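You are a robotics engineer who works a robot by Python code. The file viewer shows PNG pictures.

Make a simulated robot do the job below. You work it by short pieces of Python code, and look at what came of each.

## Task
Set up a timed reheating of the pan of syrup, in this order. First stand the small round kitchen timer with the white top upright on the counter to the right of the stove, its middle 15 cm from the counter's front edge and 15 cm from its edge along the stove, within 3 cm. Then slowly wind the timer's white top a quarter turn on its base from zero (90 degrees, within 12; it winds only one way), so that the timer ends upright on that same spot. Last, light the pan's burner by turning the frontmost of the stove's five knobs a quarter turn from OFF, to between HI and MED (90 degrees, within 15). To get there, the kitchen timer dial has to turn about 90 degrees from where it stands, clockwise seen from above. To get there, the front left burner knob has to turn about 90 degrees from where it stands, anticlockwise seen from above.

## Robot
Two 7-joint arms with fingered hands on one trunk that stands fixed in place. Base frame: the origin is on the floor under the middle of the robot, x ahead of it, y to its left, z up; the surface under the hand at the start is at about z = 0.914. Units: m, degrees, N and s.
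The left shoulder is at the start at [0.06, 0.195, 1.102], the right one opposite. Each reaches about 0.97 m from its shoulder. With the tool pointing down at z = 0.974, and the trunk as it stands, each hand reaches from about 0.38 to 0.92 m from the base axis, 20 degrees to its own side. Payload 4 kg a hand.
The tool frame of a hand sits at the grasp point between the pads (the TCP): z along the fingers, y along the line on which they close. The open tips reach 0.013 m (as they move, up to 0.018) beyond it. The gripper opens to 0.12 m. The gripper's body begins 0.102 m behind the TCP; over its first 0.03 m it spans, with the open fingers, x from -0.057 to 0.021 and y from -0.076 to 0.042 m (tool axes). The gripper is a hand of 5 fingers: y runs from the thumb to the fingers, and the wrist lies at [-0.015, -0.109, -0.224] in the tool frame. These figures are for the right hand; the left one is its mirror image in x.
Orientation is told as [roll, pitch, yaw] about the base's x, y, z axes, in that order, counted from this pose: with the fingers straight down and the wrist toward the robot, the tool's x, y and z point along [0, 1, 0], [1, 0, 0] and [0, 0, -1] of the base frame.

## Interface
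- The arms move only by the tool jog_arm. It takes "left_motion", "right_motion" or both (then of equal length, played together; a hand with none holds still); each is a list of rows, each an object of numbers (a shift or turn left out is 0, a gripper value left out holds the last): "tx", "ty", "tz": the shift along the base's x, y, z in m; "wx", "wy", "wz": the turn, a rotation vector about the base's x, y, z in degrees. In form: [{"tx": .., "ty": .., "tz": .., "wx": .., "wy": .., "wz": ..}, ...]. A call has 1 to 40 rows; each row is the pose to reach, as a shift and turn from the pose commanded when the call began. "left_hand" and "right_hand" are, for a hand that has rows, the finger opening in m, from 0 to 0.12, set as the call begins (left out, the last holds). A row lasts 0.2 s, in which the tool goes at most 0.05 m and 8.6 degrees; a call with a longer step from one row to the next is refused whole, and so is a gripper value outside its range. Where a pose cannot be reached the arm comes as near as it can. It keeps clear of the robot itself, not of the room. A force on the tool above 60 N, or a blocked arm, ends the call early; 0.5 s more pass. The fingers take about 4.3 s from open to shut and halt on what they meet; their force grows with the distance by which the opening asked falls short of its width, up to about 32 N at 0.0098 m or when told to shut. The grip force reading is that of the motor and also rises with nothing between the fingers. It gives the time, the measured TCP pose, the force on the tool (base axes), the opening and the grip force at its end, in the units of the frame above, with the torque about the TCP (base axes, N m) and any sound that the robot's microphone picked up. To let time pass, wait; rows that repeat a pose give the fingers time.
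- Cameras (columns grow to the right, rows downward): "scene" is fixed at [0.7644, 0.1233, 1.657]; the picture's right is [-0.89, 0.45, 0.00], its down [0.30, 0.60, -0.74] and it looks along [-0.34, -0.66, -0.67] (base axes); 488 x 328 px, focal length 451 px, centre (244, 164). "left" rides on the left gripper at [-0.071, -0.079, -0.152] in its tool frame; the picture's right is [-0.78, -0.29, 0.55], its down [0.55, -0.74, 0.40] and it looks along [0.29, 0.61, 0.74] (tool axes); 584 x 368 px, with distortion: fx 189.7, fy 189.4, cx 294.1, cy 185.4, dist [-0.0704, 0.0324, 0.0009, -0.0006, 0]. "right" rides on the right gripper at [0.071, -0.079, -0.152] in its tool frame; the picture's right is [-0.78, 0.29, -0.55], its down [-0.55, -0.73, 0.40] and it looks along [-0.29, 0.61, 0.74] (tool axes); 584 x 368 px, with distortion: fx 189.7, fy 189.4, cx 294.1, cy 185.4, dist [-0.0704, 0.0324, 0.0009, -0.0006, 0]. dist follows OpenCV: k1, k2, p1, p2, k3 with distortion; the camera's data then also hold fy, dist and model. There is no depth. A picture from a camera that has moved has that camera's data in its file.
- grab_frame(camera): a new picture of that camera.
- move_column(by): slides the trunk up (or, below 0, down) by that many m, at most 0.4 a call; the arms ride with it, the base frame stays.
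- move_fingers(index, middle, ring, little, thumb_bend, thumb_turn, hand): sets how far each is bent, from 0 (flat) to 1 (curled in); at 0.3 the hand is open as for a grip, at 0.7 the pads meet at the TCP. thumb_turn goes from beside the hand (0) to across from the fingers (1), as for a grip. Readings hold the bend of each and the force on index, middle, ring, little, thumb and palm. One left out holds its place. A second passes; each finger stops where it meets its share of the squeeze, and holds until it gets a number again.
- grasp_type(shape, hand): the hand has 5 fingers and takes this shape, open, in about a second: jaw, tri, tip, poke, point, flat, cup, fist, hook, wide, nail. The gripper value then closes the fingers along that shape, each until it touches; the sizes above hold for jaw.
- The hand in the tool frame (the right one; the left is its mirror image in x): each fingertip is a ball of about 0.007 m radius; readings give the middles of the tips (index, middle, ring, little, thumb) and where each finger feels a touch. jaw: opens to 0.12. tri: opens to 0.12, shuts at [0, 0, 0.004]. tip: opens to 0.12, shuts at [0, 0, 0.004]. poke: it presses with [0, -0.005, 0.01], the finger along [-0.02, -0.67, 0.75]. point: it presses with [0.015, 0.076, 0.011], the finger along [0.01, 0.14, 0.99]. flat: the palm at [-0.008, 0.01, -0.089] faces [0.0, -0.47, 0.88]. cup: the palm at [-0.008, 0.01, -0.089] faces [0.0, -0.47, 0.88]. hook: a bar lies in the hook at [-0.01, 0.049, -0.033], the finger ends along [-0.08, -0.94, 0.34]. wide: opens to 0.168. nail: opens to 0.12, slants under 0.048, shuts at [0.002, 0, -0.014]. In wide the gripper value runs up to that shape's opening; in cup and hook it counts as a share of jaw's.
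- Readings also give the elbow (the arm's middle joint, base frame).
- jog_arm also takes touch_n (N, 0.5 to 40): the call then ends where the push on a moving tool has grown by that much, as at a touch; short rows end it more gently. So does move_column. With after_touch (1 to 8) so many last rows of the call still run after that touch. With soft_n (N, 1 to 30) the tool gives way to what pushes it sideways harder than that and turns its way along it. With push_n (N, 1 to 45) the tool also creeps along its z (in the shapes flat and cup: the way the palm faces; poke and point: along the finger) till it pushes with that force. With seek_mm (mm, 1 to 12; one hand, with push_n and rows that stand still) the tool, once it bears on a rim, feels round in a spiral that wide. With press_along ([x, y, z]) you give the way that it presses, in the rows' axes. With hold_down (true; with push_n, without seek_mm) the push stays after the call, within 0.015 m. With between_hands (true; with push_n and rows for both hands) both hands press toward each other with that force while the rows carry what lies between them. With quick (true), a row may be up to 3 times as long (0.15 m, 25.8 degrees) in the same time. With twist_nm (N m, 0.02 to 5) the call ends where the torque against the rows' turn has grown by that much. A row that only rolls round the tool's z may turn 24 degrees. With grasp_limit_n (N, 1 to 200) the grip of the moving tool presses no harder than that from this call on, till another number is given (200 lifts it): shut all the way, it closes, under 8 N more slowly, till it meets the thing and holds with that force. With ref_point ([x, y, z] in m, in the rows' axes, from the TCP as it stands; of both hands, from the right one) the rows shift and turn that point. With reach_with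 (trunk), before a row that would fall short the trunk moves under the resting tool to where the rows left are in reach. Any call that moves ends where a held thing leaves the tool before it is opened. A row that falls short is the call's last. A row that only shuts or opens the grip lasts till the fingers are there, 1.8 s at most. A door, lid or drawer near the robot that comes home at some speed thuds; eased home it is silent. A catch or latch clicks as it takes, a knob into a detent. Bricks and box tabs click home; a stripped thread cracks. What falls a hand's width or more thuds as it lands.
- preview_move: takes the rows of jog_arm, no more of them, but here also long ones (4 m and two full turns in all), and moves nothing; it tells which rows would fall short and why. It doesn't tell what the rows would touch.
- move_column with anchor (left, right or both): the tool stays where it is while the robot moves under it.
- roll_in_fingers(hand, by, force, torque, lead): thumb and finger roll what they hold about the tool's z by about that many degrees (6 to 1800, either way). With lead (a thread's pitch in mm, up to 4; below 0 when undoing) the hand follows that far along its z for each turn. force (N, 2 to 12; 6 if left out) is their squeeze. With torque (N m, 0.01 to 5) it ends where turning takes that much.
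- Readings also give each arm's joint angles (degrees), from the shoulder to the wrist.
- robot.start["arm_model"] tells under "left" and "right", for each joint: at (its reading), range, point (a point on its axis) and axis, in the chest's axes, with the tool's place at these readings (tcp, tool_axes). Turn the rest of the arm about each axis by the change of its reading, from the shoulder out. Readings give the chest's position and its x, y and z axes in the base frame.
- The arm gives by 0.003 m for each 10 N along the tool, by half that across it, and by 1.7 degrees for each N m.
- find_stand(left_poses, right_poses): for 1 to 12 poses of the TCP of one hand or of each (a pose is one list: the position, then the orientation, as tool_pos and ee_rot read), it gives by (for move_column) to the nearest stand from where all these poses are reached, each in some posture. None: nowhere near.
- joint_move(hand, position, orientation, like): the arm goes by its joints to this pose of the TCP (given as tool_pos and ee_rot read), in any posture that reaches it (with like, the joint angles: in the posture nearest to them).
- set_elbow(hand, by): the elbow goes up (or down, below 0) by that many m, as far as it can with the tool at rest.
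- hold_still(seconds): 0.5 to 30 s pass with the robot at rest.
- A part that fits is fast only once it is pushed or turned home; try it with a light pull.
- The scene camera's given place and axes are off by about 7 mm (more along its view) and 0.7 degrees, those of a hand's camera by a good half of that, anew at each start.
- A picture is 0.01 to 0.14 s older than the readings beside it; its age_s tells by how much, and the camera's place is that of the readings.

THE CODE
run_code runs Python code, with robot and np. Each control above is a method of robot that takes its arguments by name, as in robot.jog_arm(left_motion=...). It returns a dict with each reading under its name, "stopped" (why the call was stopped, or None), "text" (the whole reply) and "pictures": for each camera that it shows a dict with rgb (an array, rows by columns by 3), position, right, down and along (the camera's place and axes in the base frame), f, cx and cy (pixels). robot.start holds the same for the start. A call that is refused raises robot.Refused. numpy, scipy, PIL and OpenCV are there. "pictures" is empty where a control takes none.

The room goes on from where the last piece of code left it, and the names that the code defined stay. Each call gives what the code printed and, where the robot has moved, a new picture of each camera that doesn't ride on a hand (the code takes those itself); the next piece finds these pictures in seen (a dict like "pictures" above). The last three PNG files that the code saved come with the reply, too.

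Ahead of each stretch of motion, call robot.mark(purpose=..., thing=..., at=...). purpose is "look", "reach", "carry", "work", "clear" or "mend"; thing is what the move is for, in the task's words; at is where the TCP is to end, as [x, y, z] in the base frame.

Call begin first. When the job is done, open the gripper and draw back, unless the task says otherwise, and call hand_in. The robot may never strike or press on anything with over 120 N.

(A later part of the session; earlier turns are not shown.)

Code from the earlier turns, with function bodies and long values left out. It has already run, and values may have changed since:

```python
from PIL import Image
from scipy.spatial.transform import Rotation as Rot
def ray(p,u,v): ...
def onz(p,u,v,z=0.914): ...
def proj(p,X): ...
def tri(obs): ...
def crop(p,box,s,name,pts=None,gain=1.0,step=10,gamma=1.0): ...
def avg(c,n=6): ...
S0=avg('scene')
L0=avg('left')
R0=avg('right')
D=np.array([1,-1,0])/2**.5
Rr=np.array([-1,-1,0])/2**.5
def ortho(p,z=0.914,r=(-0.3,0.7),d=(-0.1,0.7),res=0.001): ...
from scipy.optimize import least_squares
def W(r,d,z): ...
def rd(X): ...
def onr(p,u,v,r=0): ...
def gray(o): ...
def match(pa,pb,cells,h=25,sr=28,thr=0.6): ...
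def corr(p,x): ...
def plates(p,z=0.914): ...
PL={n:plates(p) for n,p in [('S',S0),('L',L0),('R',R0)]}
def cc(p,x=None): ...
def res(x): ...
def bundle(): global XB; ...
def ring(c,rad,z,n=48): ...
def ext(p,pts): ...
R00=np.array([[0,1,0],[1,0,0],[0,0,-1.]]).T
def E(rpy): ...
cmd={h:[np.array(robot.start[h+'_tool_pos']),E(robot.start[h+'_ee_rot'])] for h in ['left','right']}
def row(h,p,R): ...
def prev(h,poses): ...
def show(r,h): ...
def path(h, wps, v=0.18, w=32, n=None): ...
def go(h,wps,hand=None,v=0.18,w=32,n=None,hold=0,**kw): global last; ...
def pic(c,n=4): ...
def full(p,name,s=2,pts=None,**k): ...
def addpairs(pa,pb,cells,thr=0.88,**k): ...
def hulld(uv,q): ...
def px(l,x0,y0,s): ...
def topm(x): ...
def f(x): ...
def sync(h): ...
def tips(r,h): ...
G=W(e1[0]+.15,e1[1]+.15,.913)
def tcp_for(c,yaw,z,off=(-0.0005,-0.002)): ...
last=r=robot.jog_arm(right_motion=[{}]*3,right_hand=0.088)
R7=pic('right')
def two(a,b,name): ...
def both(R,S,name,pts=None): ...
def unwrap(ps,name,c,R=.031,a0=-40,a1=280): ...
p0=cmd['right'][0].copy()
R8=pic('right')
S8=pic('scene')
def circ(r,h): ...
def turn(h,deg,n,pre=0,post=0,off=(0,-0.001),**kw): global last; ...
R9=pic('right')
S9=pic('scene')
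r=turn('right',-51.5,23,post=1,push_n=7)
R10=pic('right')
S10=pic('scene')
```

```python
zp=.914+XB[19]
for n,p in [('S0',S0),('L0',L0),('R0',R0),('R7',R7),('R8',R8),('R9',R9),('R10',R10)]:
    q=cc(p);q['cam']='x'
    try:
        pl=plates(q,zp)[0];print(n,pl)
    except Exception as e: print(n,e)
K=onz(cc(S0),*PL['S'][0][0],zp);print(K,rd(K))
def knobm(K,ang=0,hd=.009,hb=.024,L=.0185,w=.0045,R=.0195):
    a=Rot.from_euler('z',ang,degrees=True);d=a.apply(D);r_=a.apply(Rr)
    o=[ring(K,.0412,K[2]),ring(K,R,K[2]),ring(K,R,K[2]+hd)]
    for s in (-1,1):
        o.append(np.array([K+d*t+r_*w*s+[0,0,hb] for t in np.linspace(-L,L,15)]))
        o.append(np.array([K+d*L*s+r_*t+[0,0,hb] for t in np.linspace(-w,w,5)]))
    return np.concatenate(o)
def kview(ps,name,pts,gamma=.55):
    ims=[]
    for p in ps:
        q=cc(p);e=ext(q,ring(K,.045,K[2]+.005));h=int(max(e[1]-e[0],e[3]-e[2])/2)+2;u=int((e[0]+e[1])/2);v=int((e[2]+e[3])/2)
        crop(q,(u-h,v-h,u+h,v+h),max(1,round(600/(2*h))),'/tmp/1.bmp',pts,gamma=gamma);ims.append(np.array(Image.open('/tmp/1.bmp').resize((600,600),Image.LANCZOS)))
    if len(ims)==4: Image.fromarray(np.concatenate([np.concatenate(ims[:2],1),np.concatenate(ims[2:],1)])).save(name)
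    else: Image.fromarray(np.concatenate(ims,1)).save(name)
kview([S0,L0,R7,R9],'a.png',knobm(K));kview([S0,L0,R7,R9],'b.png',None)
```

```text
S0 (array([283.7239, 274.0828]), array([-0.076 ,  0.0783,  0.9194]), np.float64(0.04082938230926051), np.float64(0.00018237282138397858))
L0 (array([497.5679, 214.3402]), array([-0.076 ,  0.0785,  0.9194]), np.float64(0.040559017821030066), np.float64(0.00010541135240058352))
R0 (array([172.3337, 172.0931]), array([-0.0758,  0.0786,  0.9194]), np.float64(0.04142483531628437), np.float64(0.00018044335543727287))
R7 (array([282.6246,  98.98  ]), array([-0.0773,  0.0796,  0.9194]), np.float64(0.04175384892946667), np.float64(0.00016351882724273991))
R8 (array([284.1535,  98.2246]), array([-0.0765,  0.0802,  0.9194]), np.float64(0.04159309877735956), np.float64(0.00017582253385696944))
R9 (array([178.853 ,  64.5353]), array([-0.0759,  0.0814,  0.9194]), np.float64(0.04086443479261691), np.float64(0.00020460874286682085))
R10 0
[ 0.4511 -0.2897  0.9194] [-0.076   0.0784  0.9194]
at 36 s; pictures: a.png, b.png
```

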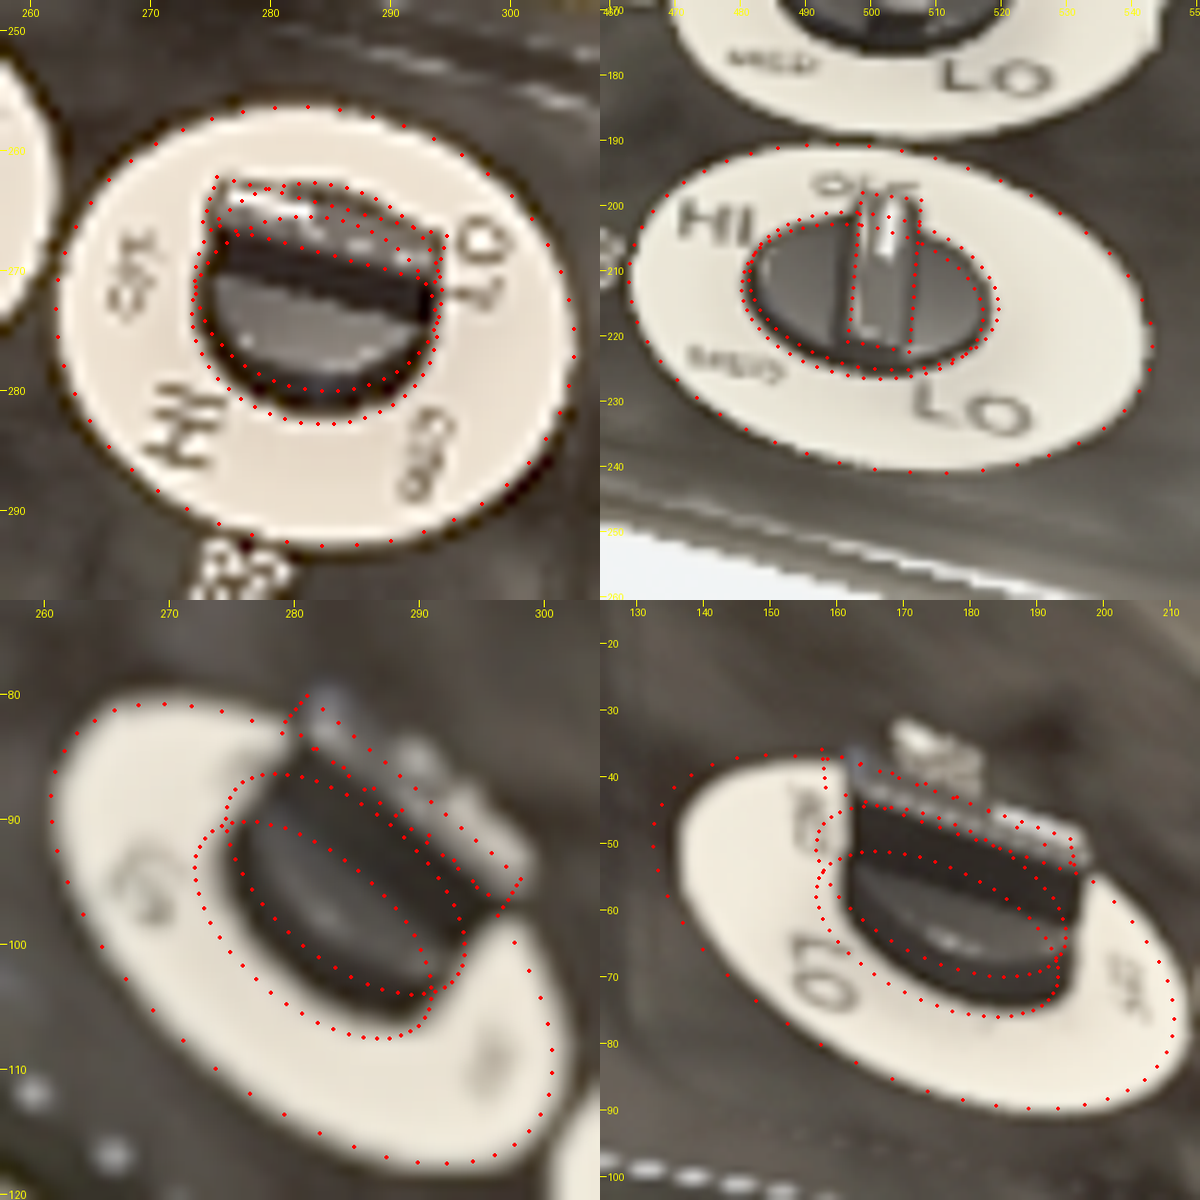

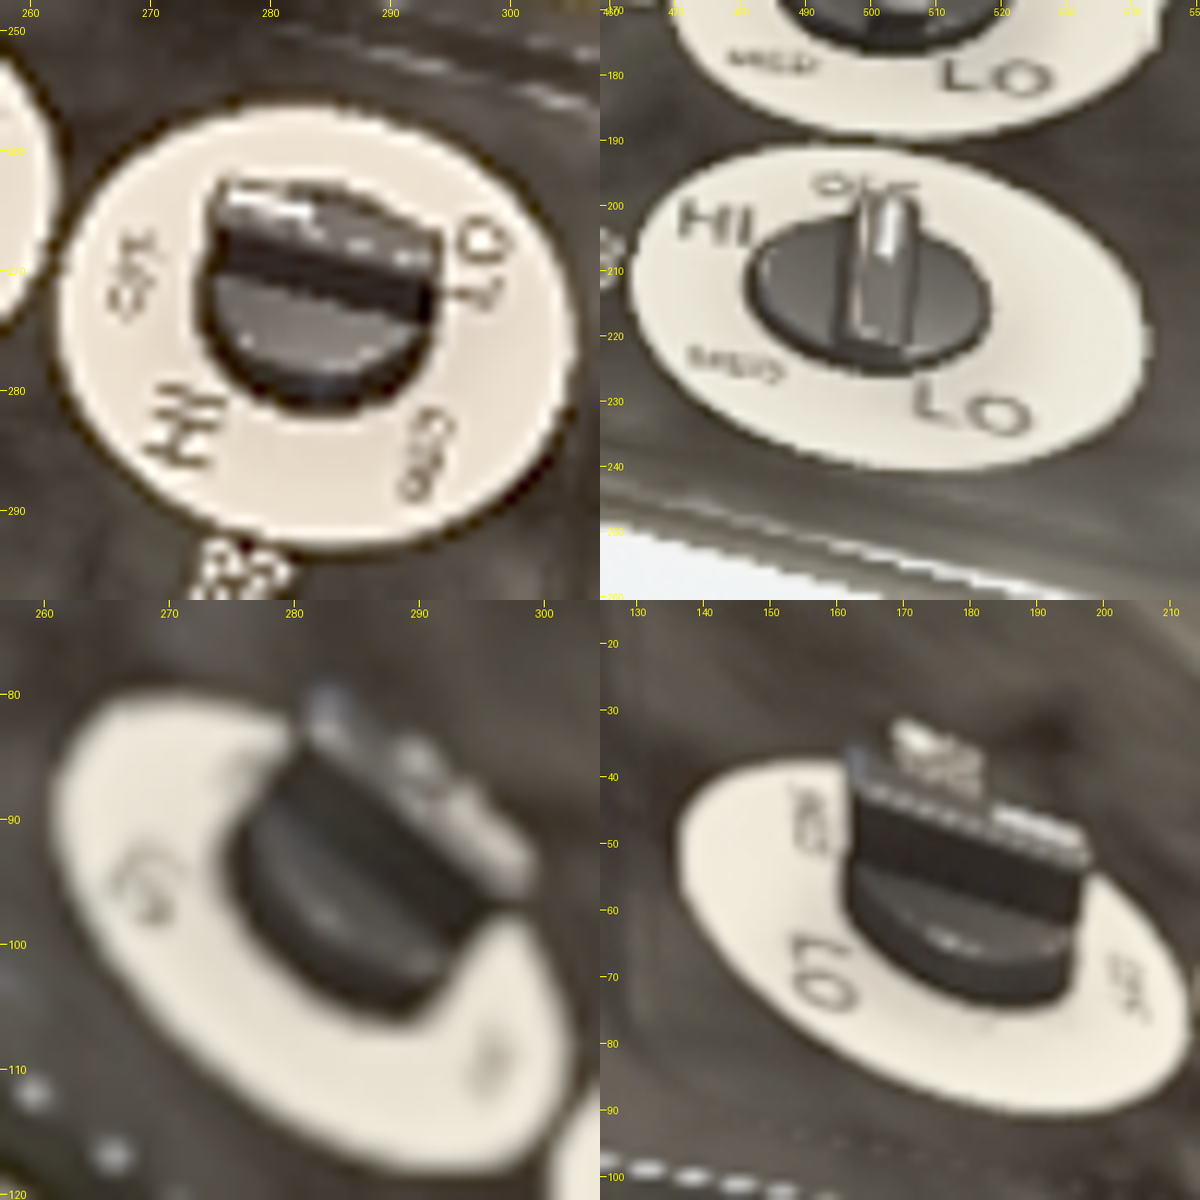

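```python
K=W(-.0765,.0795,zp);p=cmd['right'][0]
for yl in (135,148):
    prev('right',[([p[0],p[1],1.005],[0,0,-46]),([K[0],K[1],.985],[0,0,45]),([K[0],K[1],.942],[0,0,45]),([K[0],K[1],.942],[0,0,90]),([K[0],K[1],.942],[0,0,120]),([K[0],K[1],.942],[0,0,yl])])
```

```text
right hand would fall short: row 6 (row 6: the arm would meet the other arm; short by 0.0 m and 88.0 degrees; another posture of the arm reaches the last pose; with reach_with the robot looks for a place from which the rows are in reach)
right fingertips at the last pose, as now bent (base frame): [[0.422, -0.272, 0.935], [0.433, -0.26, 0.935], [0.473, -0.276, 1.018], [0.483, -0.268, 1.024], [0.476, -0.315, 0.936]]
right hand would fall short: row 6 (row 6: the arm would meet the other arm; short by 0.0 m and 74.0 degrees; another posture of the arm reaches the last pose; with reach_with the robot looks for a place from which the rows are in reach)
right fingertips at the last pose, as now bent (base frame): [[0.419, -0.279, 0.935], [0.426, -0.265, 0.935], [0.469, -0.272, 1.018], [0.477, -0.261, 1.024], [0.481, -0.309, 0.936]]
at 36 s; pictures: scene
```

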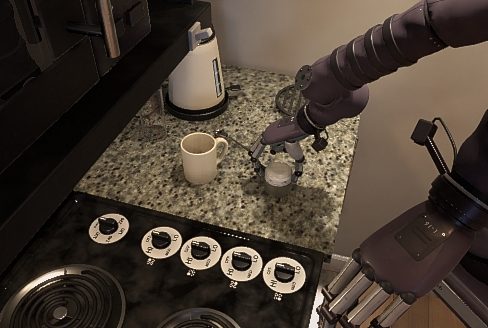

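```python
AM=robot.start['arm_model']
def fk(h,q,allp=False):
    m=AM[h];R=np.eye(3);t=np.zeros(3);P_=[]
    for i in range(7):
        a=np.array(m['axis'][i]);p=np.array(m['point'][i]);P_.append(R@p+t)
        Ri=Rot.from_rotvec(a/np.linalg.norm(a)*np.radians(q[i]-m['at'][i])).as_matrix()
        t=R@(p-Ri@p)+t;R=R@Ri
    Cx=np.array(last['chest axes']).T;c=np.array(last['chest position'])
    pos=c+Cx@(R@np.array(m['tcp'])+t);A=Cx@R@np.array(m['tool_axes']).T
    return (pos,A,c+np.array(P_)@Cx.T) if allp else (pos,A)
q0=np.array(last['right_joint angles']);print(fk('right',q0)[0],last['right_tool_pos'],last['chest position'])
def ik(h,pos,rpy,q,fix=None):
    At=E(rpy).as_matrix()@R00;q=np.array(q,float)
    def f(x):
        p,A=fk(h,x);e=np.r_[(p-pos)*1000,Rot.from_matrix(A@At.T).as_rotvec(degrees=True)*5,(x-q)*.003]
        return e if fix is None else np.r_[e,(x[fix[0]]-fix[1])*2]
    s=least_squares(f,q);return s.x,np.linalg.norm(s.fun[:6])
for j3 in (-140,-120,-100,-80,-60):
    q=np.array([-75.0,-7.7,-120.7,109.5,20.5,55.9,-106.0]);print('j3',j3)
    for y in (45,75,105,120,135,145):
        q,e=ik('right',np.r_[K[:2],.942],[0,0,y],q,(2,j3));print(y,q.round(0),round(e,1),fk('right',q,True)[2][3])
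print(fk('left',last['left_joint angles'],True)[2])
```

```text
[ 0.3405 -0.5028  0.96  ] [0.3403, -0.5036, 0.9589] [0.0025, -0.001, 1.1022]
j3 -140
45 [-127.   -7. -140.  125.   19.   27.  -79.] 0.0 [ 0.1256 -0.3547  1.4122]
75 [-129.  -15. -140.  116.   11.   47.  -96.] 0.0 [ 0.1558 -0.382   1.3882]
105 [-134.  -23. -140.  108.    0.   65. -110.] 0.0 [ 0.1922 -0.396   1.3633]
120 [-137.  -26. -140.  105.   -5.   73. -118.] 0.0 [ 0.2102 -0.3968  1.3529]
135 [-140.  -28. -140.  104.  -10.   80. -125.] 0.0 [ 0.2264 -0.394   1.3448]
145 [-143.  -30. -140.  103.  -14.   84. -131.] 0.0 [ 0.2358 -0.3906  1.341 ]
j3 -120
45 [-109.   -9. -120.  127.   11.   26.  -72.] 0.0 [ 0.1172 -0.3703  1.4053]
75 [-112.  -19. -120.  118.    1.   46.  -88.] 0.0 [ 0.1419 -0.411   1.3715]
105 [-119.  -28. -120.  110.  -10.   66. -101.] 0.0 [ 0.1778 -0.4342  1.3364]
120 [-122.  -32. -120.  107.  -15.   74. -108.] 0.0 [ 0.1973 -0.4379  1.3216]
135 [-126.  -35. -120.  105.  -19.   82. -116.] 0.0 [ 0.2156 -0.4372  1.3099]
145 [-128.  -37. -120.  105.  -23.   87. -121.] 0.0 [ 0.2266 -0.435   1.3041]
j3 -100
45 [ -91.  -15. -100.  130.   -6.   24.  -57.] 0.0 [ 0.1015 -0.4001  1.3885]
75 [ -97.  -29. -100.  121.  -16.   47.  -72.] 0.0 [ 0.1205 -0.4595  1.3305]
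105 [-106.  -41. -100.  113.  -25.   70.  -87.] 0.0 [ 0.1611 -0.4873  1.2758]
120 [-110.  -45. -100.  110.  -29.   80.  -94.] 0.0 [ 0.1845 -0.4901  1.2547]
135 [-114.  -49. -100.  108.  -32.   89. -102.] 0.0 [ 0.2069 -0.488   1.2382]
145 [-117.  -51. -100.  107.  -34.   95. -108.] 0.0 [ 0.2205 -0.4848  1.2297]
j3 -80
45 [-81. -53. -80. 139. -70.  44.  -6.] 0.0 [ 0.0554 -0.5316  1.2121]
75 [-90. -60. -80. 126. -52.  63. -43.] 0.0 [ 0.1002 -0.5402  1.171 ]
105 [-101.  -68.  -80.  116.  -48.   86.  -65.] 0.0 [ 0.1596 -0.5342  1.128 ]
120 [-106.  -71.  -80.  113.  -47.   96.  -75.] 0.0 [ 0.1888 -0.5252  1.1129]
135 [-111.  -73.  -80.  110.  -47.  106.  -84.] 0.0 [ 0.2152 -0.514   1.1009]
145 [-114.  -75.  -80.  109.  -48.  112.  -89.] 0.0 [ 0.2308 -0.5059  1.0942]
j3 -60
45 [ -36.   16.  -60.  120.   49.   40. -105.] 0.0 [ 0.1732 -0.2699  1.4304]
75 [ -31.   28.  -60.  109.   48.   64. -128.] 0.0 [ 0.2352 -0.2359  1.4088]
105 [ -30.   39.  -60.  100.   43.   81. -147.] 0.0 [ 0.2816 -0.2017  1.3803]
120 [ -31.   43.  -60.   97.   39.   86. -158.] 0.0 [ 0.2966 -0.1838  1.3676]
135 [ -32.   46.  -60.   95.   34.   89. -168.] 0.0 [ 0.3059 -0.1651  1.3576]
145 [ -34.   48.  -60.   95.   30.   90. -175.] 0.0 [ 0.309  -0.1522  1.3528]
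[[ 0.0616  0.1375  0.9463]
 [ 0.0617  0.1946  1.1024]
 [ 0.0941  0.2205  1.1995]
 [ 0.1933  0.2518  1.4263]
 [ 0.2749  0.1691  1.453 ]
 [ 0.3754 -0.0532  1.4023]
 [ 0.4174 -0.0533  1.3464]]
at 36 s; pictures: none, as the robot has not moved
```

```python
sync('right');p=cmd['right'][0].copy()
robot.mark(purpose='clear',thing='kitchen timer',at=[float(p[0]),float(p[1]),1.008])
zs=[.0012,.002,.002,.003,.008,.018,.031,.043,.049]
last=r=robot.jog_arm(right_motion=[{'tz':z} for z in zs],right_hand=0.08);sync('right');show(r,'right')
R11=pic('right');S11=pic('scene')
both(R11,S11,'a.png');unwrap([R10,S10,R11,S11],'b.png',G)
p=cmd['right'][0].copy()
tail=[([K[0],K[1],.98],[0,0,45]),([K[0],K[1],.942],[0,0,45])]+[([K[0],K[1],.942],[0,0,y]) for y in (75,105,120,130,135,140,145)]
prev('right',tail)
m=(p+np.r_[K[:2],1.0])/2
prev('right',[(m,[0,0,45])]+tail)
prev('right',[(m,[0,0,20])]+tail)
```

```text
t 38.4 stopped None
  tool_pos [0.3395, -0.5019, 1.0064]
  ee_rot [-0.4, 0.3, -46.3]
  ft_force [0.3, -0.6, 0.2]
  torque [0.01, -0.02, 0.02]
  grip_width 0.0805
  finger_force 0.0
  finger forces [0.0, 0.0, 0.1, 0.1, 0.0, 0.0]
  bend [0.43, 0.43, 0.95, 0.96, 0.43, 0.99]
  fingertips [[0.009, 0.0468, 0.0052], [-0.0092, 0.0473, 0.0048], [-0.0233, -0.0094, -0.0653], [-0.0374, -0.0094, -0.0743], [0.0006, -0.0479, 0.004]]
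  joint angles [-59.4, 38.4, -117.7, 127.1, 61.7, 26.5, -51.4]
  elbow [0.1944, -0.1432, 1.4277]
  | right joints allow a turn about the tool's z of: [50.0, -240.0]
reddest az 111.5 z 0.9459 0.278 1.1
reddest az 111.7 z 0.9429 0.167 3.2
reddest az 113.9 z 0.9469 0.165 1.3
reddest az 114.5 z 0.9418 0.146 4.6
right hand would fall short: row 7, 8, 9 (row 7: the arm would meet the other arm; short by 0.0 m and 169.0 degrees; another posture of the arm reaches the last pose; with reach_with the robot looks for a place from which the rows are in reach)
right fingertips at the last pose, as now bent (base frame): [[0.408, -0.271, 0.937], [0.418, -0.257, 0.937], [0.474, -0.278, 1.007], [0.481, -0.267, 1.015], [0.491, -0.319, 0.937]]
right hand would fall short: row 8, 9, 10 (row 8: the arm would meet the other arm; short by 0.0 m and 89.0 degrees; another posture of the arm reaches the last pose; with reach_with the robot looks for a place from which the rows are in reach)
right fingertips at the last pose, as now bent (base frame): [[0.408, -0.271, 0.937], [0.418, -0.257, 0.937], [0.474, -0.278, 1.007], [0.481, -0.267, 1.015], [0.491, -0.319, 0.937]]
right hand would fall short: row 8, 9, 10 (row 8: the arm would meet the other arm; short by 0.0 m and 169.0 degrees; another posture of the arm reaches the last pose; with reach_with the robot looks for a place from which the rows are in reach)
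right fingertips at the last pose, as now bent (base frame): [[0.408, -0.271, 0.937], [0.418, -0.257, 0.937], [0.474, -0.278, 1.007], [0.481, -0.267, 1.015], [0.491, -0.319, 0.937]]
at 38 s; pictures: scene, a.png, b.png
```

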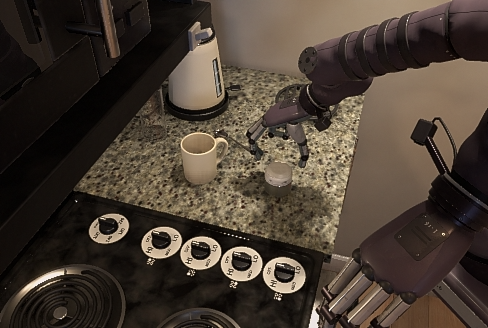

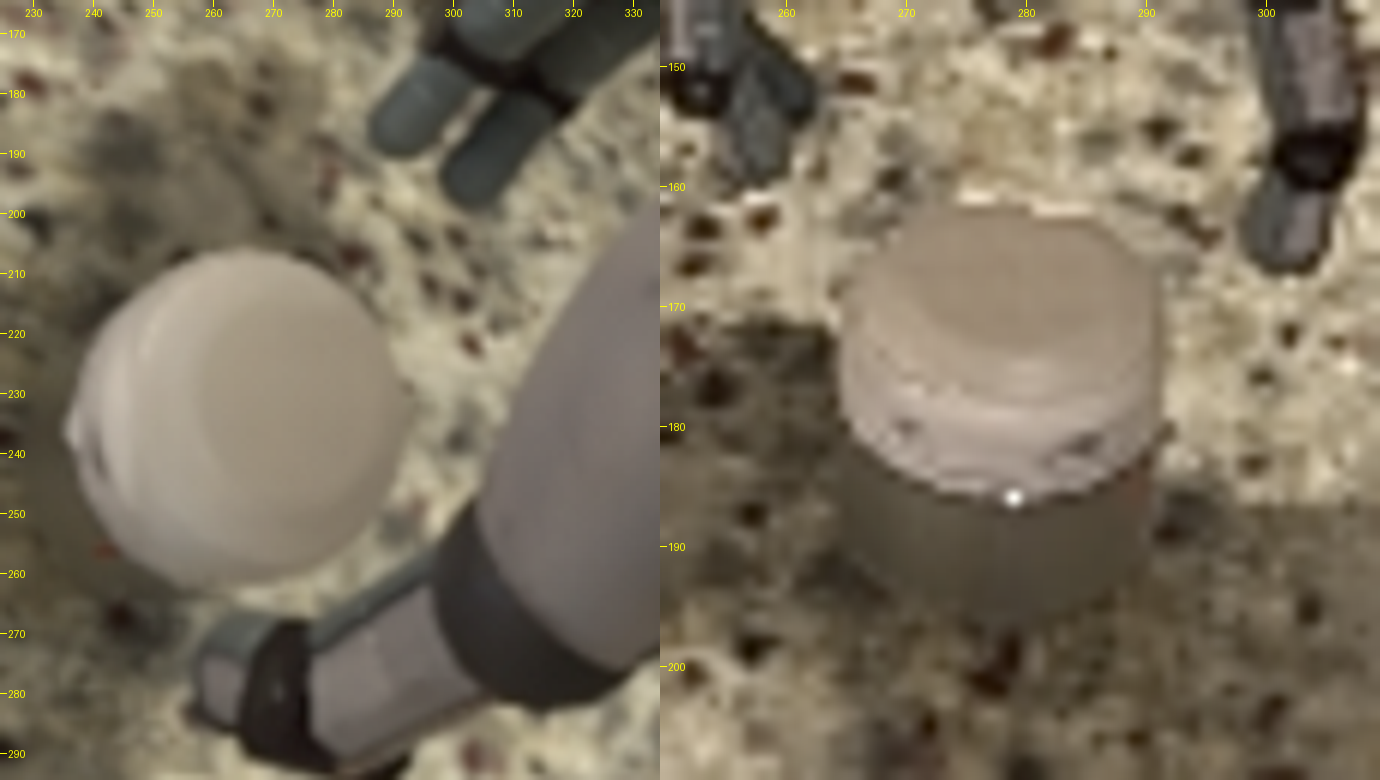

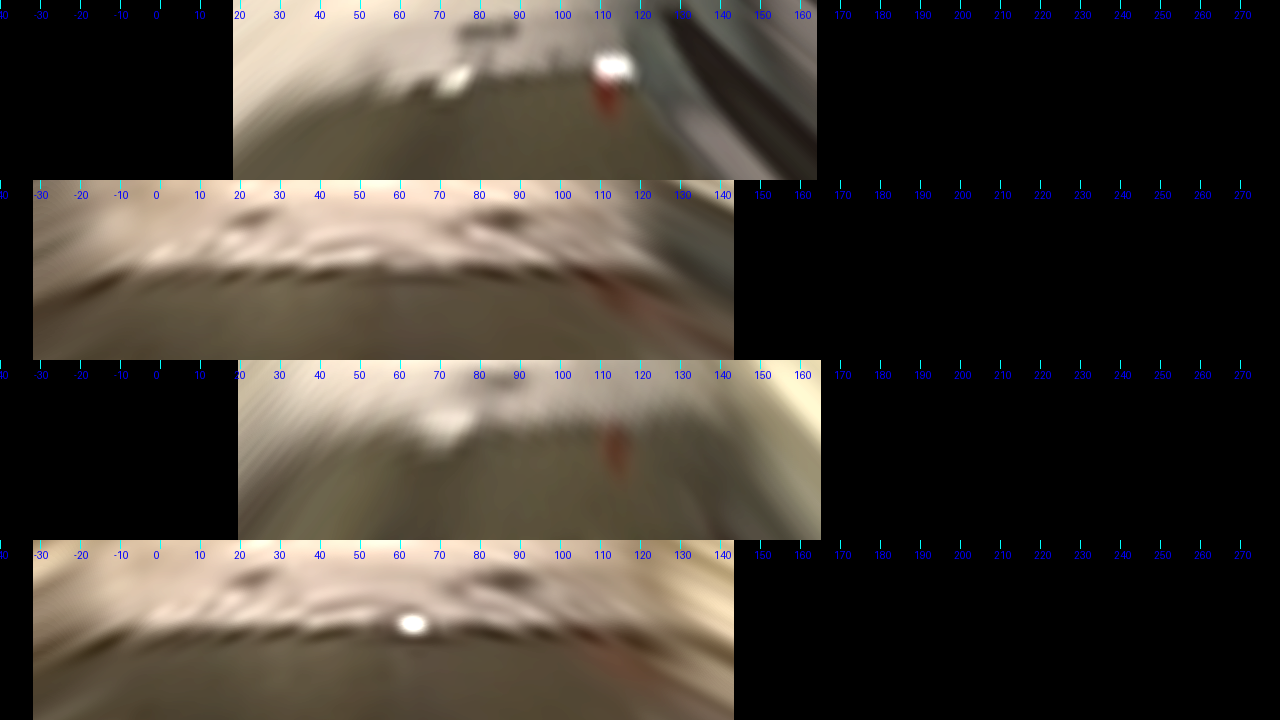

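```python
q0=np.array(last['right_joint angles'])
for j3 in (-115,-105,-95):
    q,e=ik('right',np.r_[K[:2],1.0],[0,0,45],[-95,-12,-105,128,0,25,-60],(2,j3));print(j3,q.round(1),e)
    for s in np.linspace(0,1,9):
        p_,A,P_=fk('right',q0+(q-q0)*s,True);print('  ',p_,Rot.from_matrix(A@R00.T).as_euler('xyz',degrees=True).round(0),P_[3],P_[4],P_[5])
```

```text
-115 [-103.     0.3 -115.   122.2   21.4   36.3  -76.5] 0.00024959451532968
   [ 0.3395 -0.5028  1.0067] [ -0.   0. -46.] [ 0.1952 -0.1435  1.4266] [ 0.2482 -0.2447  1.3925] [ 0.2554 -0.434   1.2308]
   [ 0.3579 -0.4771  1.0057] [  0.   2. -36.] [ 0.1692 -0.1585  1.4381] [ 0.2332 -0.2524  1.4018] [ 0.2664 -0.4325  1.233 ]
   [ 0.3746 -0.4512  1.005 ] [  1.   3. -24.] [ 0.146  -0.177   1.4462] [ 0.2203 -0.2623  1.4082] [ 0.279  -0.4304  1.2341]
   [ 0.3899 -0.4251  1.0044] [  2.   4. -13.] [ 0.1264 -0.1984  1.4508] [ 0.2102 -0.2738  1.4119] [ 0.2933 -0.4271  1.2341]
   [ 0.4039 -0.399   1.0039] [ 3.  4. -2.] [ 0.1109 -0.222   1.4523] [ 0.2033 -0.2865  1.4131] [ 0.3093 -0.4222  1.2331]
   [ 0.417  -0.3726  1.0032] [ 3.  3. 10.] [ 0.1002 -0.247   1.4508] [ 0.1999 -0.2996  1.4119] [ 0.3268 -0.4152  1.2315]
   [ 0.4293 -0.3459  1.0024] [ 2.  2. 22.] [ 0.0945 -0.2725  1.4466] [ 0.2002 -0.3125  1.4086] [ 0.3457 -0.4057  1.2292]
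   [ 0.4411 -0.3185  1.0013] [ 2.  1. 33.] [ 0.0939 -0.2976  1.44  ] [ 0.2042 -0.3244  1.4033] [ 0.3656 -0.3933  1.2266]
   [ 0.4523 -0.2901  1.    ] [ 0.  0. 45.] [ 0.0986 -0.3215  1.4313] [ 0.2119 -0.3346  1.3965] [ 0.3861 -0.3775  1.2237]
-105 [ -92.9    0.4 -105.   122.2   21.6   36.3  -76.6] 0.0003587685273316386
   [ 0.3395 -0.5028  1.0067] [ -0.   0. -46.] [ 0.1952 -0.1435  1.4266] [ 0.2482 -0.2447  1.3925] [ 0.2554 -0.434   1.2308]
   [ 0.3569 -0.4765  1.0009] [  0.   3. -35.] [ 0.1731 -0.1602  1.437 ] [ 0.2366 -0.2539  1.3995] [ 0.268  -0.4331  1.2294]
   [ 0.3731 -0.4499  0.9968] [  1.   4. -24.] [ 0.153  -0.1793  1.4445] [ 0.2266 -0.2642  1.4044] [ 0.282  -0.431   1.2279]
   [ 0.388  -0.4233  0.9943] [  2.   5. -13.] [ 0.1356 -0.2006  1.449 ] [ 0.2185 -0.2755  1.4074] [ 0.2974 -0.4272  1.2263]
   [ 0.4021 -0.3967  0.9932] [ 3.  5. -1.] [ 0.1211 -0.2234  1.4506] [ 0.2125 -0.2874  1.4085] [ 0.314  -0.4216  1.2249]
   [ 0.4153 -0.3702  0.9933] [ 3.  5. 10.] [ 0.1099 -0.2475  1.4495] [ 0.2088 -0.2995  1.4079] [ 0.3315 -0.414   1.2238]
   [ 0.428  -0.3437  0.9946] [ 3.  3. 22.] [ 0.1024 -0.2721  1.4459] [ 0.2075 -0.3116  1.4056] [ 0.3495 -0.4042  1.2231]
   [ 0.4403 -0.3171  0.9968] [ 2.  2. 34.] [ 0.0987 -0.2968  1.4398] [ 0.2086 -0.3233  1.4018] [ 0.3679 -0.392   1.223 ]
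   [ 0.4523 -0.2901  1.    ] [ 0.  0. 45.] [ 0.0989 -0.321   1.4315] [ 0.2121 -0.3342  1.3966] [ 0.3861 -0.3775  1.2237]
-95 [-82.8   0.6 -95.  122.1  22.   36.4 -77. ] 0.0006141070709804716
   [ 0.3395 -0.5028  1.0067] [ -0.   0. -46.] [ 0.1952 -0.1435  1.4266] [ 0.2482 -0.2447  1.3925] [ 0.2554 -0.434   1.2308]
   [ 0.3559 -0.4759  0.996 ] [  0.   3. -35.] [ 0.177  -0.1619  1.4359] [ 0.2401 -0.2554  1.3971] [ 0.2695 -0.4338  1.2258]
   [ 0.3714 -0.4486  0.9886] [  1.   6. -24.] [ 0.1601 -0.1818  1.4426] [ 0.2329 -0.2663  1.4005] [ 0.2849 -0.4316  1.2215]
   [ 0.3861 -0.4213  0.9841] [  2.   7. -13.] [ 0.1447 -0.2031  1.4468] [ 0.2268 -0.2775  1.4026] [ 0.3013 -0.4275  1.2182]
   [ 0.4001 -0.3942  0.9824] [ 3.  7. -1.] [ 0.1312 -0.2254  1.4486] [ 0.2217 -0.2887  1.4035] [ 0.3184 -0.4213  1.2162]
   [ 0.4136 -0.3676  0.9832] [ 4.  6. 11.] [ 0.1197 -0.2486  1.4479] [ 0.2177 -0.3     1.4034] [ 0.3358 -0.4131  1.2155]
   [ 0.4267 -0.3414  0.9865] [ 4.  4. 22.] [ 0.1105 -0.2722  1.4448] [ 0.2148 -0.3113  1.4022] [ 0.3532 -0.4029  1.2164]
   [ 0.4396 -0.3156  0.9921] [ 2.  2. 34.] [ 0.1037 -0.2961  1.4394] [ 0.2131 -0.3225  1.4   ] [ 0.3701 -0.391   1.2191]
   [ 0.4523 -0.2901  1.    ] [ 0.  0. 45.] [ 0.0994 -0.3198  1.4319] [ 0.2126 -0.3335  1.3969] [ 0.3861 -0.3775  1.2237]
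at 38 s; pictures: none, as the robot has not moved
```

```python
for j2 in (-10,-18,-28):
    q,e=ik('right',np.r_[K[:2],1.005],[0,0,45],[-95,-12,-105,128,0,25,-60],(1,j2));print(j2,q.round(1),e)
    for s in np.linspace(0,1,9):
        p_,A,P_=fk('right',q0+(q-q0)*s,True);tp=p_+np.array(last['right_fingertips'])@A.T
        dz=tp[:,2]-.975;dr=np.linalg.norm(tp[:,:2]-G[:2],axis=1)-.031
        print('  ',p_,Rot.from_matrix(A@R00.T).as_euler('xyz',degrees=True).round(0),P_[3],'clear',(np.hypot(np.maximum(dz,0),np.maximum(dr,0))-.007).min().round(3),tp[:,2].min().round(3))
```

```text
-10 [-65.  -10.  -70.9 125.7   1.9  33.3 -58.6] 0.0006862318474462567
   [ 0.3395 -0.5028  1.0067] [ -0.   0. -46.] [ 0.1952 -0.1435  1.4266] clear 0.025 1.001
   [ 0.3491 -0.471   0.9812] [  1.   6. -36.] [ 0.1805 -0.1721  1.4355] clear 0.005 0.971
   [ 0.3593 -0.439   0.964 ] [  3.  10. -24.] [ 0.1653 -0.201   1.4413] clear 0.031 0.95
   [ 0.3707 -0.4082  0.9542] [  5.  12. -12.] [ 0.1499 -0.2301  1.4438] clear 0.05 0.938
   [ 0.3835 -0.3794  0.9514] [ 7. 12.  1.] [ 0.1344 -0.2592  1.4433] clear 0.069 0.935
   [ 0.3981 -0.353   0.955 ] [ 8. 11. 13.] [ 0.1189 -0.2879  1.4396] clear 0.1 0.94
   [ 0.4147 -0.3293  0.9651] [ 8.  7. 24.] [ 0.1035 -0.3162  1.4327] clear 0.119 0.953
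   [ 0.4329 -0.3083  0.9816] [ 5.  4. 35.] [ 0.0884 -0.3438  1.4229] clear 0.138 0.973
   [ 0.4523 -0.2901  1.005 ] [ 0.  0. 45.] [ 0.0737 -0.3705  1.41  ] clear 0.16 1.0
-18 [-68.7 -18.  -70.8 128.7 -14.1  32.9 -44.4] 0.00038555460935948787
   [ 0.3395 -0.5028  1.0067] [ -0.   0. -46.] [ 0.1952 -0.1435  1.4266] clear 0.025 1.001
   [ 0.345  -0.4681  0.9784] [  1.   7. -36.] [ 0.1768 -0.1766  1.4371] clear 0.001 0.967
   [ 0.3519 -0.434   0.9596] [  4.  12. -24.] [ 0.1582 -0.2105  1.443 ] clear 0.028 0.944
   [ 0.3609 -0.4022  0.9491] [  7.  15. -11.] [ 0.1399 -0.2448  1.4445] clear 0.044 0.931
   [ 0.3726 -0.3736  0.946 ] [10. 14.  2.] [ 0.122  -0.2791  1.4413] clear 0.064 0.928
   [ 0.3878 -0.3483  0.9498] [11. 12. 14.] [ 0.1049 -0.313   1.4337] clear 0.096 0.933
   [ 0.4065 -0.3261  0.9604] [ 9.  9. 25.] [ 0.0887 -0.346   1.4218] clear 0.121 0.947
   [ 0.4284 -0.3067  0.9786] [ 6.  4. 36.] [ 0.0737 -0.3779  1.4056] clear 0.138 0.969
   [ 0.4523 -0.2901  1.005 ] [ 0. -0. 45.] [ 0.0599 -0.4082  1.3854] clear 0.16 1.0
-28 [-72.1 -28.  -70.4 131.8 -32.2  35.6 -28.9] 0.000362581414592622
   [ 0.3395 -0.5028  1.0067] [ -0.   0. -46.] [ 0.1952 -0.1435  1.4266] clear 0.025 1.001
   [ 0.3403 -0.4635  0.9748] [  2.   9. -36.] [ 0.1725 -0.1826  1.4388] clear -0.003 0.962
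   [ 0.3429 -0.426   0.9542] [  6.  15. -23.] [ 0.1501 -0.223   1.4444] clear 0.028 0.937
   [ 0.3486 -0.3927  0.943 ] [ 10.  17. -10.] [ 0.1286 -0.2639  1.4435] clear 0.038 0.923
   [ 0.3587 -0.3643  0.9397] [13. 17.  4.] [ 0.1084 -0.3047  1.4361] clear 0.061 0.919
   [ 0.3743 -0.3407  0.9435] [14. 15. 17.] [ 0.09   -0.3447  1.4223] clear 0.093 0.925
   [ 0.3959 -0.3208  0.9547] [12. 10. 28.] [ 0.0737 -0.383   1.4025] clear 0.123 0.94
   [ 0.4226 -0.3039  0.9747] [ 7.  5. 37.] [ 0.0598 -0.4189  1.377 ] clear 0.138 0.964
   [ 0.4523 -0.2901  1.005 ] [ 0. -0. 45.] [ 0.0485 -0.4518  1.3462] clear 0.16 1.0
at 38 s; pictures: none, as the robot has not moved
```

```python
robot.mark(purpose='reach',thing='front left burner knob',at=[float(K[0]),float(K[1]),0.942])
p=cmd['right'][0].copy();k3=np.r_[K[:2],.975]
m=p+(k3-p)*.75;m[2]=1.002
r=go('right',[(m,[0,0,30]),(k3,[0,0,45])],hand=0.036,v=.14,w=34)
R12=pic('right');S12=pic('scene');L12=pic('left')
for n,p_ in [('S',S12),('L',L12),('R',R12)]:
    q=cc(p_);q['cam']='x'
    try: print(n,plates(q,zp)[0])
    except Exception as e: print(n,e)
kview([S12,L12,R12],'a.png',knobm(K,R=.018));full(cc(R12),'b.png',pts=tips(r,'right'))
prev('right',tail[1:])
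```

```text
t 42.1 stopped None
  tool_pos [0.4516, -0.2923, 0.9738]
  ee_rot [0.5, -0.2, 44.8]
  ft_force [0.1, 0.0, -0.2]
  torque [0.02, 0.01, 0.01]
  grip_width 0.0362
  finger_force 0.0
  finger forces [0.0, 0.0, 0.0, 0.0, 0.0, 0.1]
  bend [0.58, 0.58, 0.95, 0.96, 0.58, 1.0]
  fingertips [[0.0086, 0.0255, 0.0056], [-0.009, 0.0251, 0.0043], [-0.0233, -0.0094, -0.0653], [-0.037, -0.0094, -0.0729], [-0.0003, -0.0254, 0.0041]]
  joint angles [-84.1, -9.0, -93.0, 126.0, 6.4, 30.1, -65.0]
  elbow [0.0956, -0.3708, 1.4086]
  | right joints allow a turn about the tool's z of: [100.0, -180.0]
S (array([283.7455, 274.1093]), array([-0.0761,  0.0783,  0.9194]), np.float64(0.04071609124464546), np.float64(0.00019422396421151688))
L (array([498.0733, 214.3361]), array([-0.0747,  0.0788,  0.9194]), np.float64(0.04051137500239352), np.float64(0.0001509608725793825))
R (array([262.0123, 235.6629]), array([-0.0745,  0.081 ,  0.9194]), np.float64(0.04095709354180653), np.float64(8.025315694759883e-05))
every row is in reach
right fingertips at the last pose, as now bent (base frame): [[0.426, -0.285, 0.937], [0.436, -0.27, 0.937], [0.474, -0.278, 1.007], [0.481, -0.267, 1.014], [0.473, -0.307, 0.937]]
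at 42 s; pictures: scene, a.png, b.png
```

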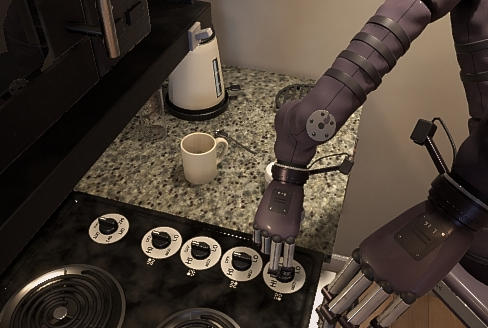

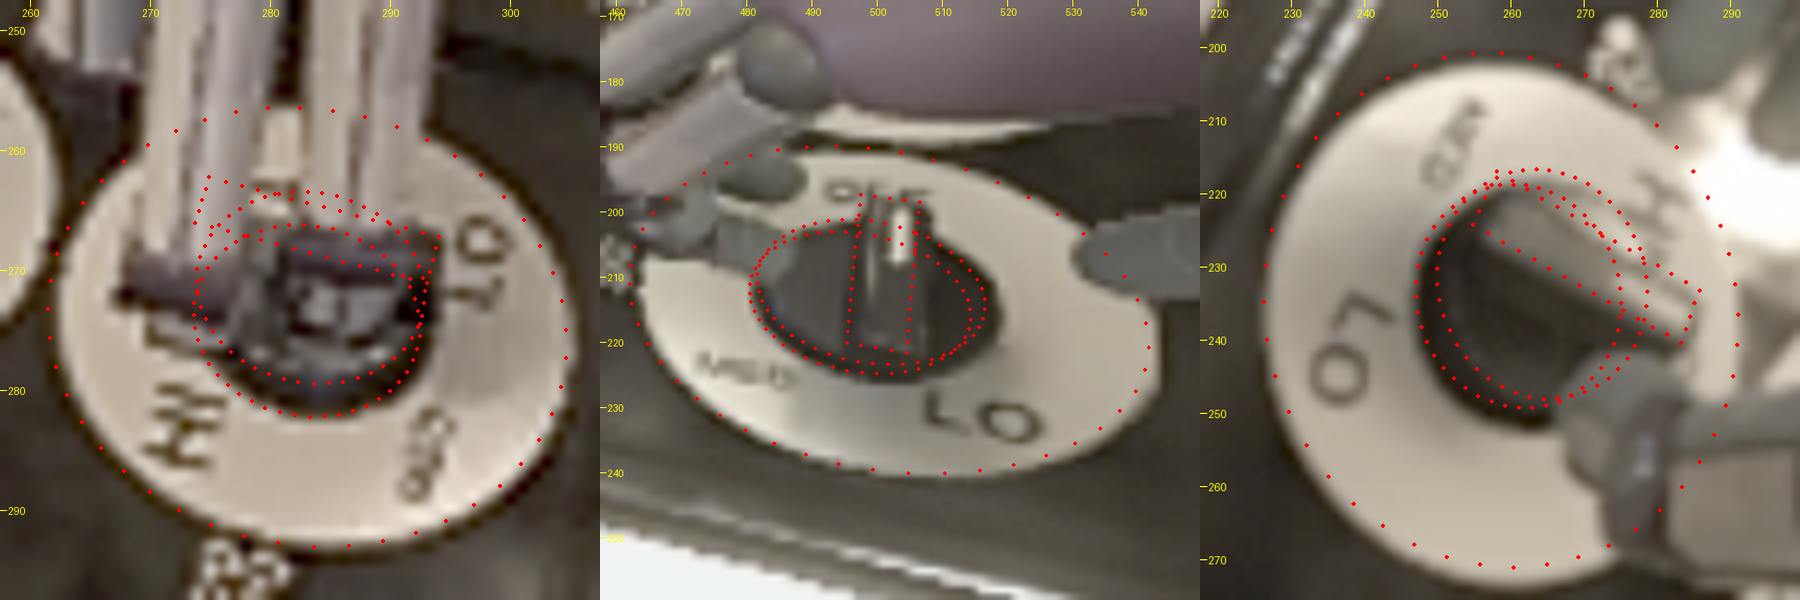

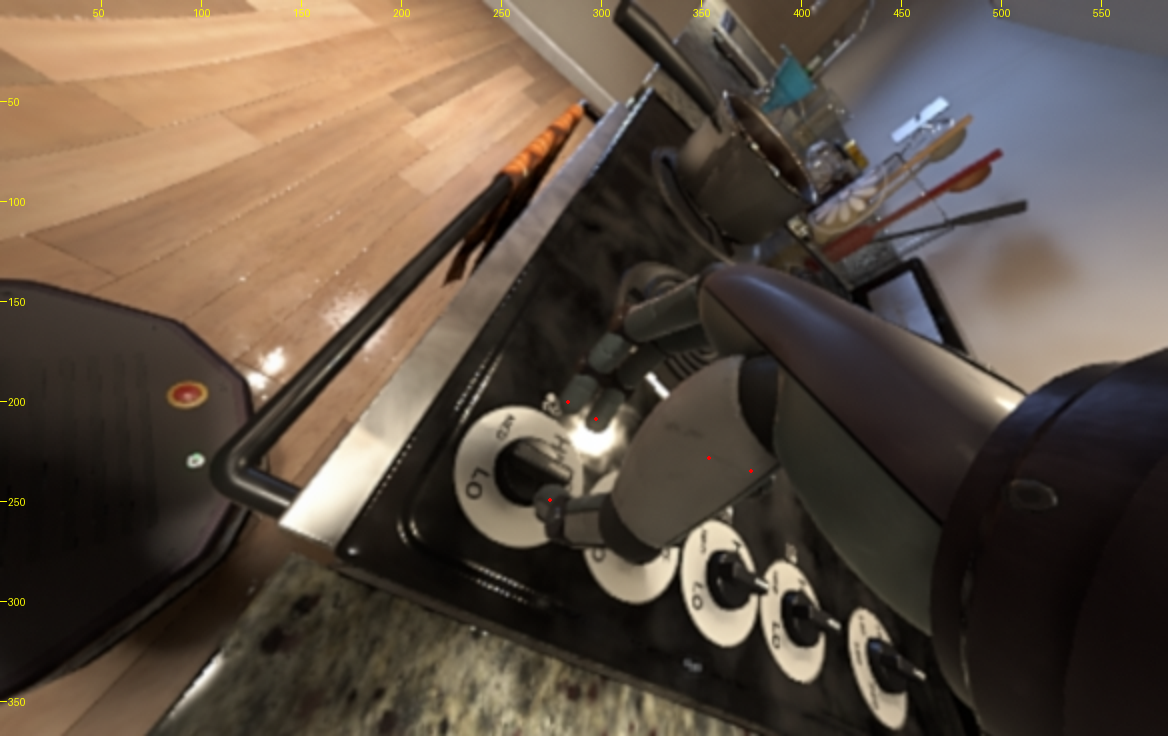

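```python
K=W(-.075,.080,zp);sync('right')
r=go('right',[(np.r_[K[:2],.9425],[0,0,45])],hand=0.023,n=8,touch_n=4)
R13=pic('right');S13=pic('scene');L13=pic('left')
print(tips(r,'right'))
for n,p_ in [('L',L13),('R',R13)]:
    q=cc(p_);q['cam']='x'
    try: print(n,plates(q,zp)[0])
    except Exception as e: print(n,e)
kview([S13,L13,R13],'a.png',np.r_[knobm(K,R=.018),tips(r,'right')]);kview([S13,L13,R13],'b.png',None)
```

```text
t 44.1 stopped None
  tool_pos [0.4523, -0.2901, 0.9432]
  ee_rot [0.0, 0.0, 44.9]
  ft_force [0.0, 0.3, 1.6]
  torque [-0.03, 0.05, 0.02]
  grip_width 0.0234
  finger_force 0.0
  finger forces [0.0, 0.0, 0.0, 0.0, 1.2, 0.0]
  bend [0.62, 0.62, 0.95, 0.96, 0.62, 1.0]
  fingertips [[0.0093, 0.0181, 0.0046], [-0.0095, 0.0194, 0.0049], [-0.0233, -0.0094, -0.0653], [-0.0374, -0.0111, -0.0729], [-0.0006, -0.02, 0.0033]]
  joint angles [-92.8, -13.4, -101.5, 129.4, -2.4, 24.2, -59.4]
  elbow [0.1017, -0.3931, 1.3941]
  | right_touch: [-, -, -, -, [0.0002, -0.0174, 0.01]]
  | right joints allow a turn about the tool's z of: [20.0, -190.0]
[[ 0.4586 -0.2707  0.9386]
 [ 0.4727 -0.2831  0.9383]
 [ 0.4621 -0.3132  1.0085]
 [ 0.4708 -0.3244  1.0161]
 [ 0.4386 -0.3046  0.9399]]
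L (array([497.7643, 214.3427]), array([-0.0748,  0.0786,  0.9194]), np.float64(0.04043058797291031), np.float64(0.0002178940488591401))
R (array([274.7737, 230.7235]), array([-0.0749,  0.0807,  0.9194]), np.float64(0.04096677167762499), np.float64(0.00016490522462461144))
at 44 s; pictures: scene, a.png, b.png
```

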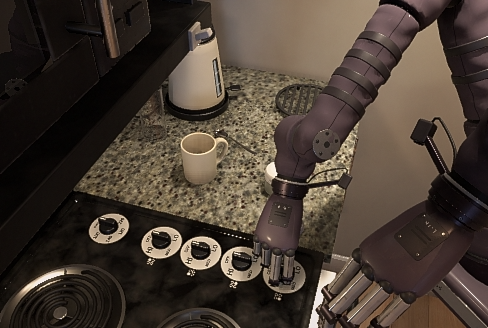

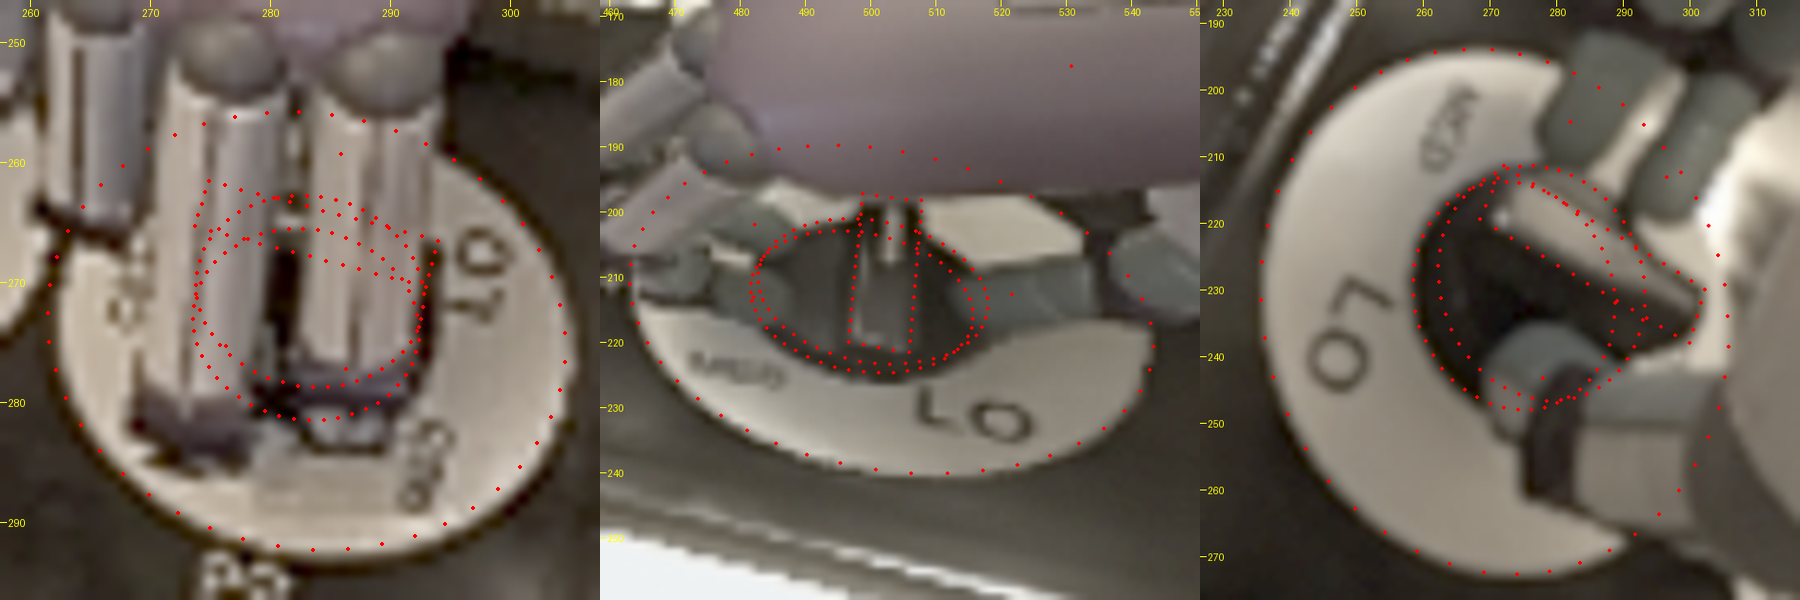

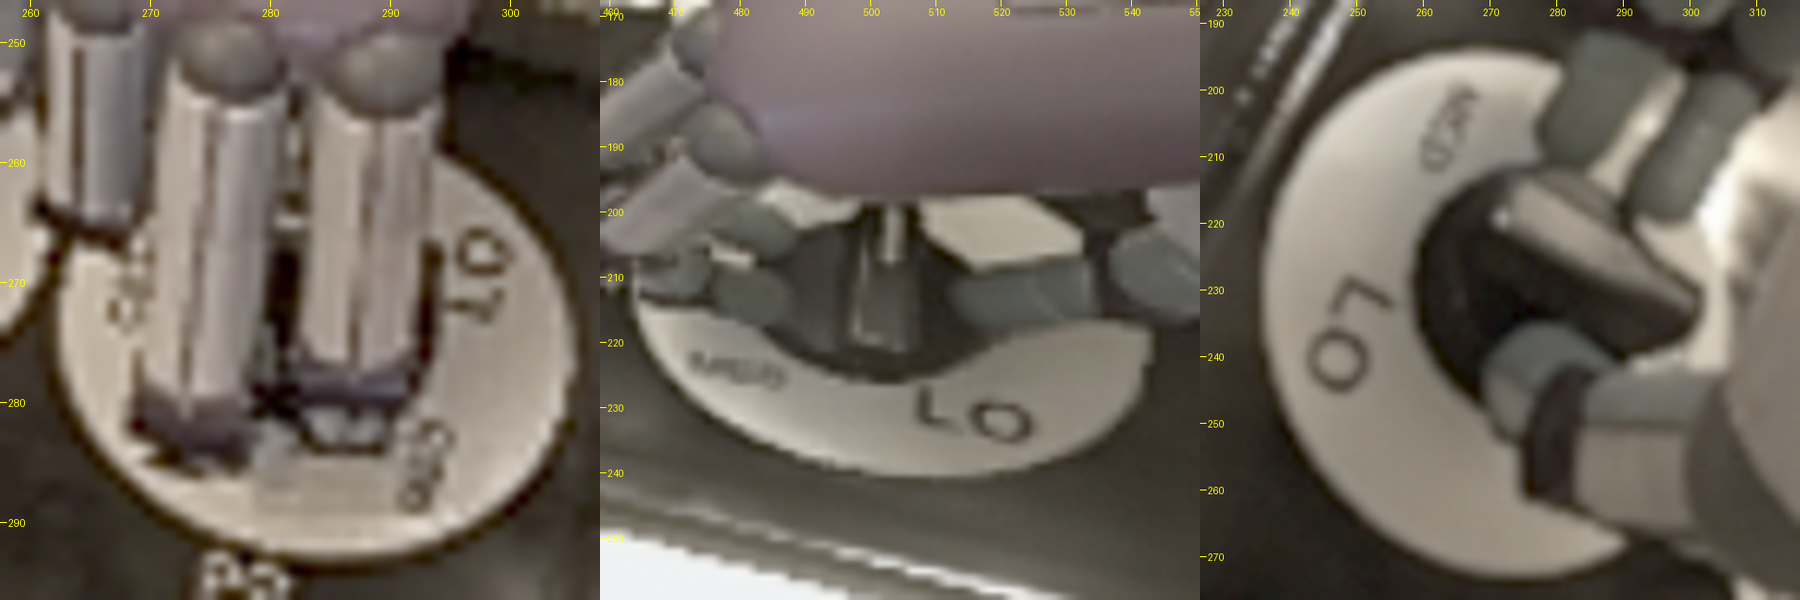

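```python
last=r=robot.jog_arm(right_motion=[{'tx':-.0004,'ty':-.0008,'tz':.0011}]*5,right_hand=0.0,grasp_limit_n=20);sync('right');show(r,'right')
R14=pic('right');S14=pic('scene');L14=pic('left')
kview([S14,L14,R14],'b.png',None)
p=cmd['right'][0].copy()
prev('right',[(p,[0,0,y]) for y in (75,105,120,135,145)])
```

```text
t 45.7 stopped None
  tool_pos [0.4519, -0.2906, 0.9449]
  ee_rot [0.0, -0.2, 45.0]
  ft_force [1.0, 3.4, 3.5]
  torque [0.07, -0.08, 0.02]
  grip_width 0.0159
  finger_force 19.7
  finger forces [10.0, 10.7, 0.0, 0.0, 17.2, 0.1]
  bend [0.64, 0.62, 1.0, 1.0, 0.64, 1.0]
  fingertips [[0.0087, 0.0153, 0.005], [-0.0094, 0.0183, 0.0051], [-0.0239, -0.0081, -0.0766], [-0.0367, -0.009, -0.0824], [-0.0014, -0.0164, 0.0041]]
  joint angles [-91.9, -13.3, -100.7, 129.3, -1.8, 24.4, -60.0]
  elbow [0.0999, -0.3936, 1.3924]
  | right_touch: [[0.0047, 0.0155, 0.0129], [-0.0048, 0.0152, 0.0123], -, -, [0.0001, -0.0189, 0.0125]]
  | right joints allow a turn about the tool's z of: [20.0, -190.0]
every row is in reach
right fingertips at the last pose, as now bent (base frame): [[0.434, -0.29, 0.939], [0.442, -0.274, 0.939], [0.471, -0.277, 1.02], [0.479, -0.267, 1.026], [0.466, -0.3, 0.94]]
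at 46 s; pictures: scene, b.png
```

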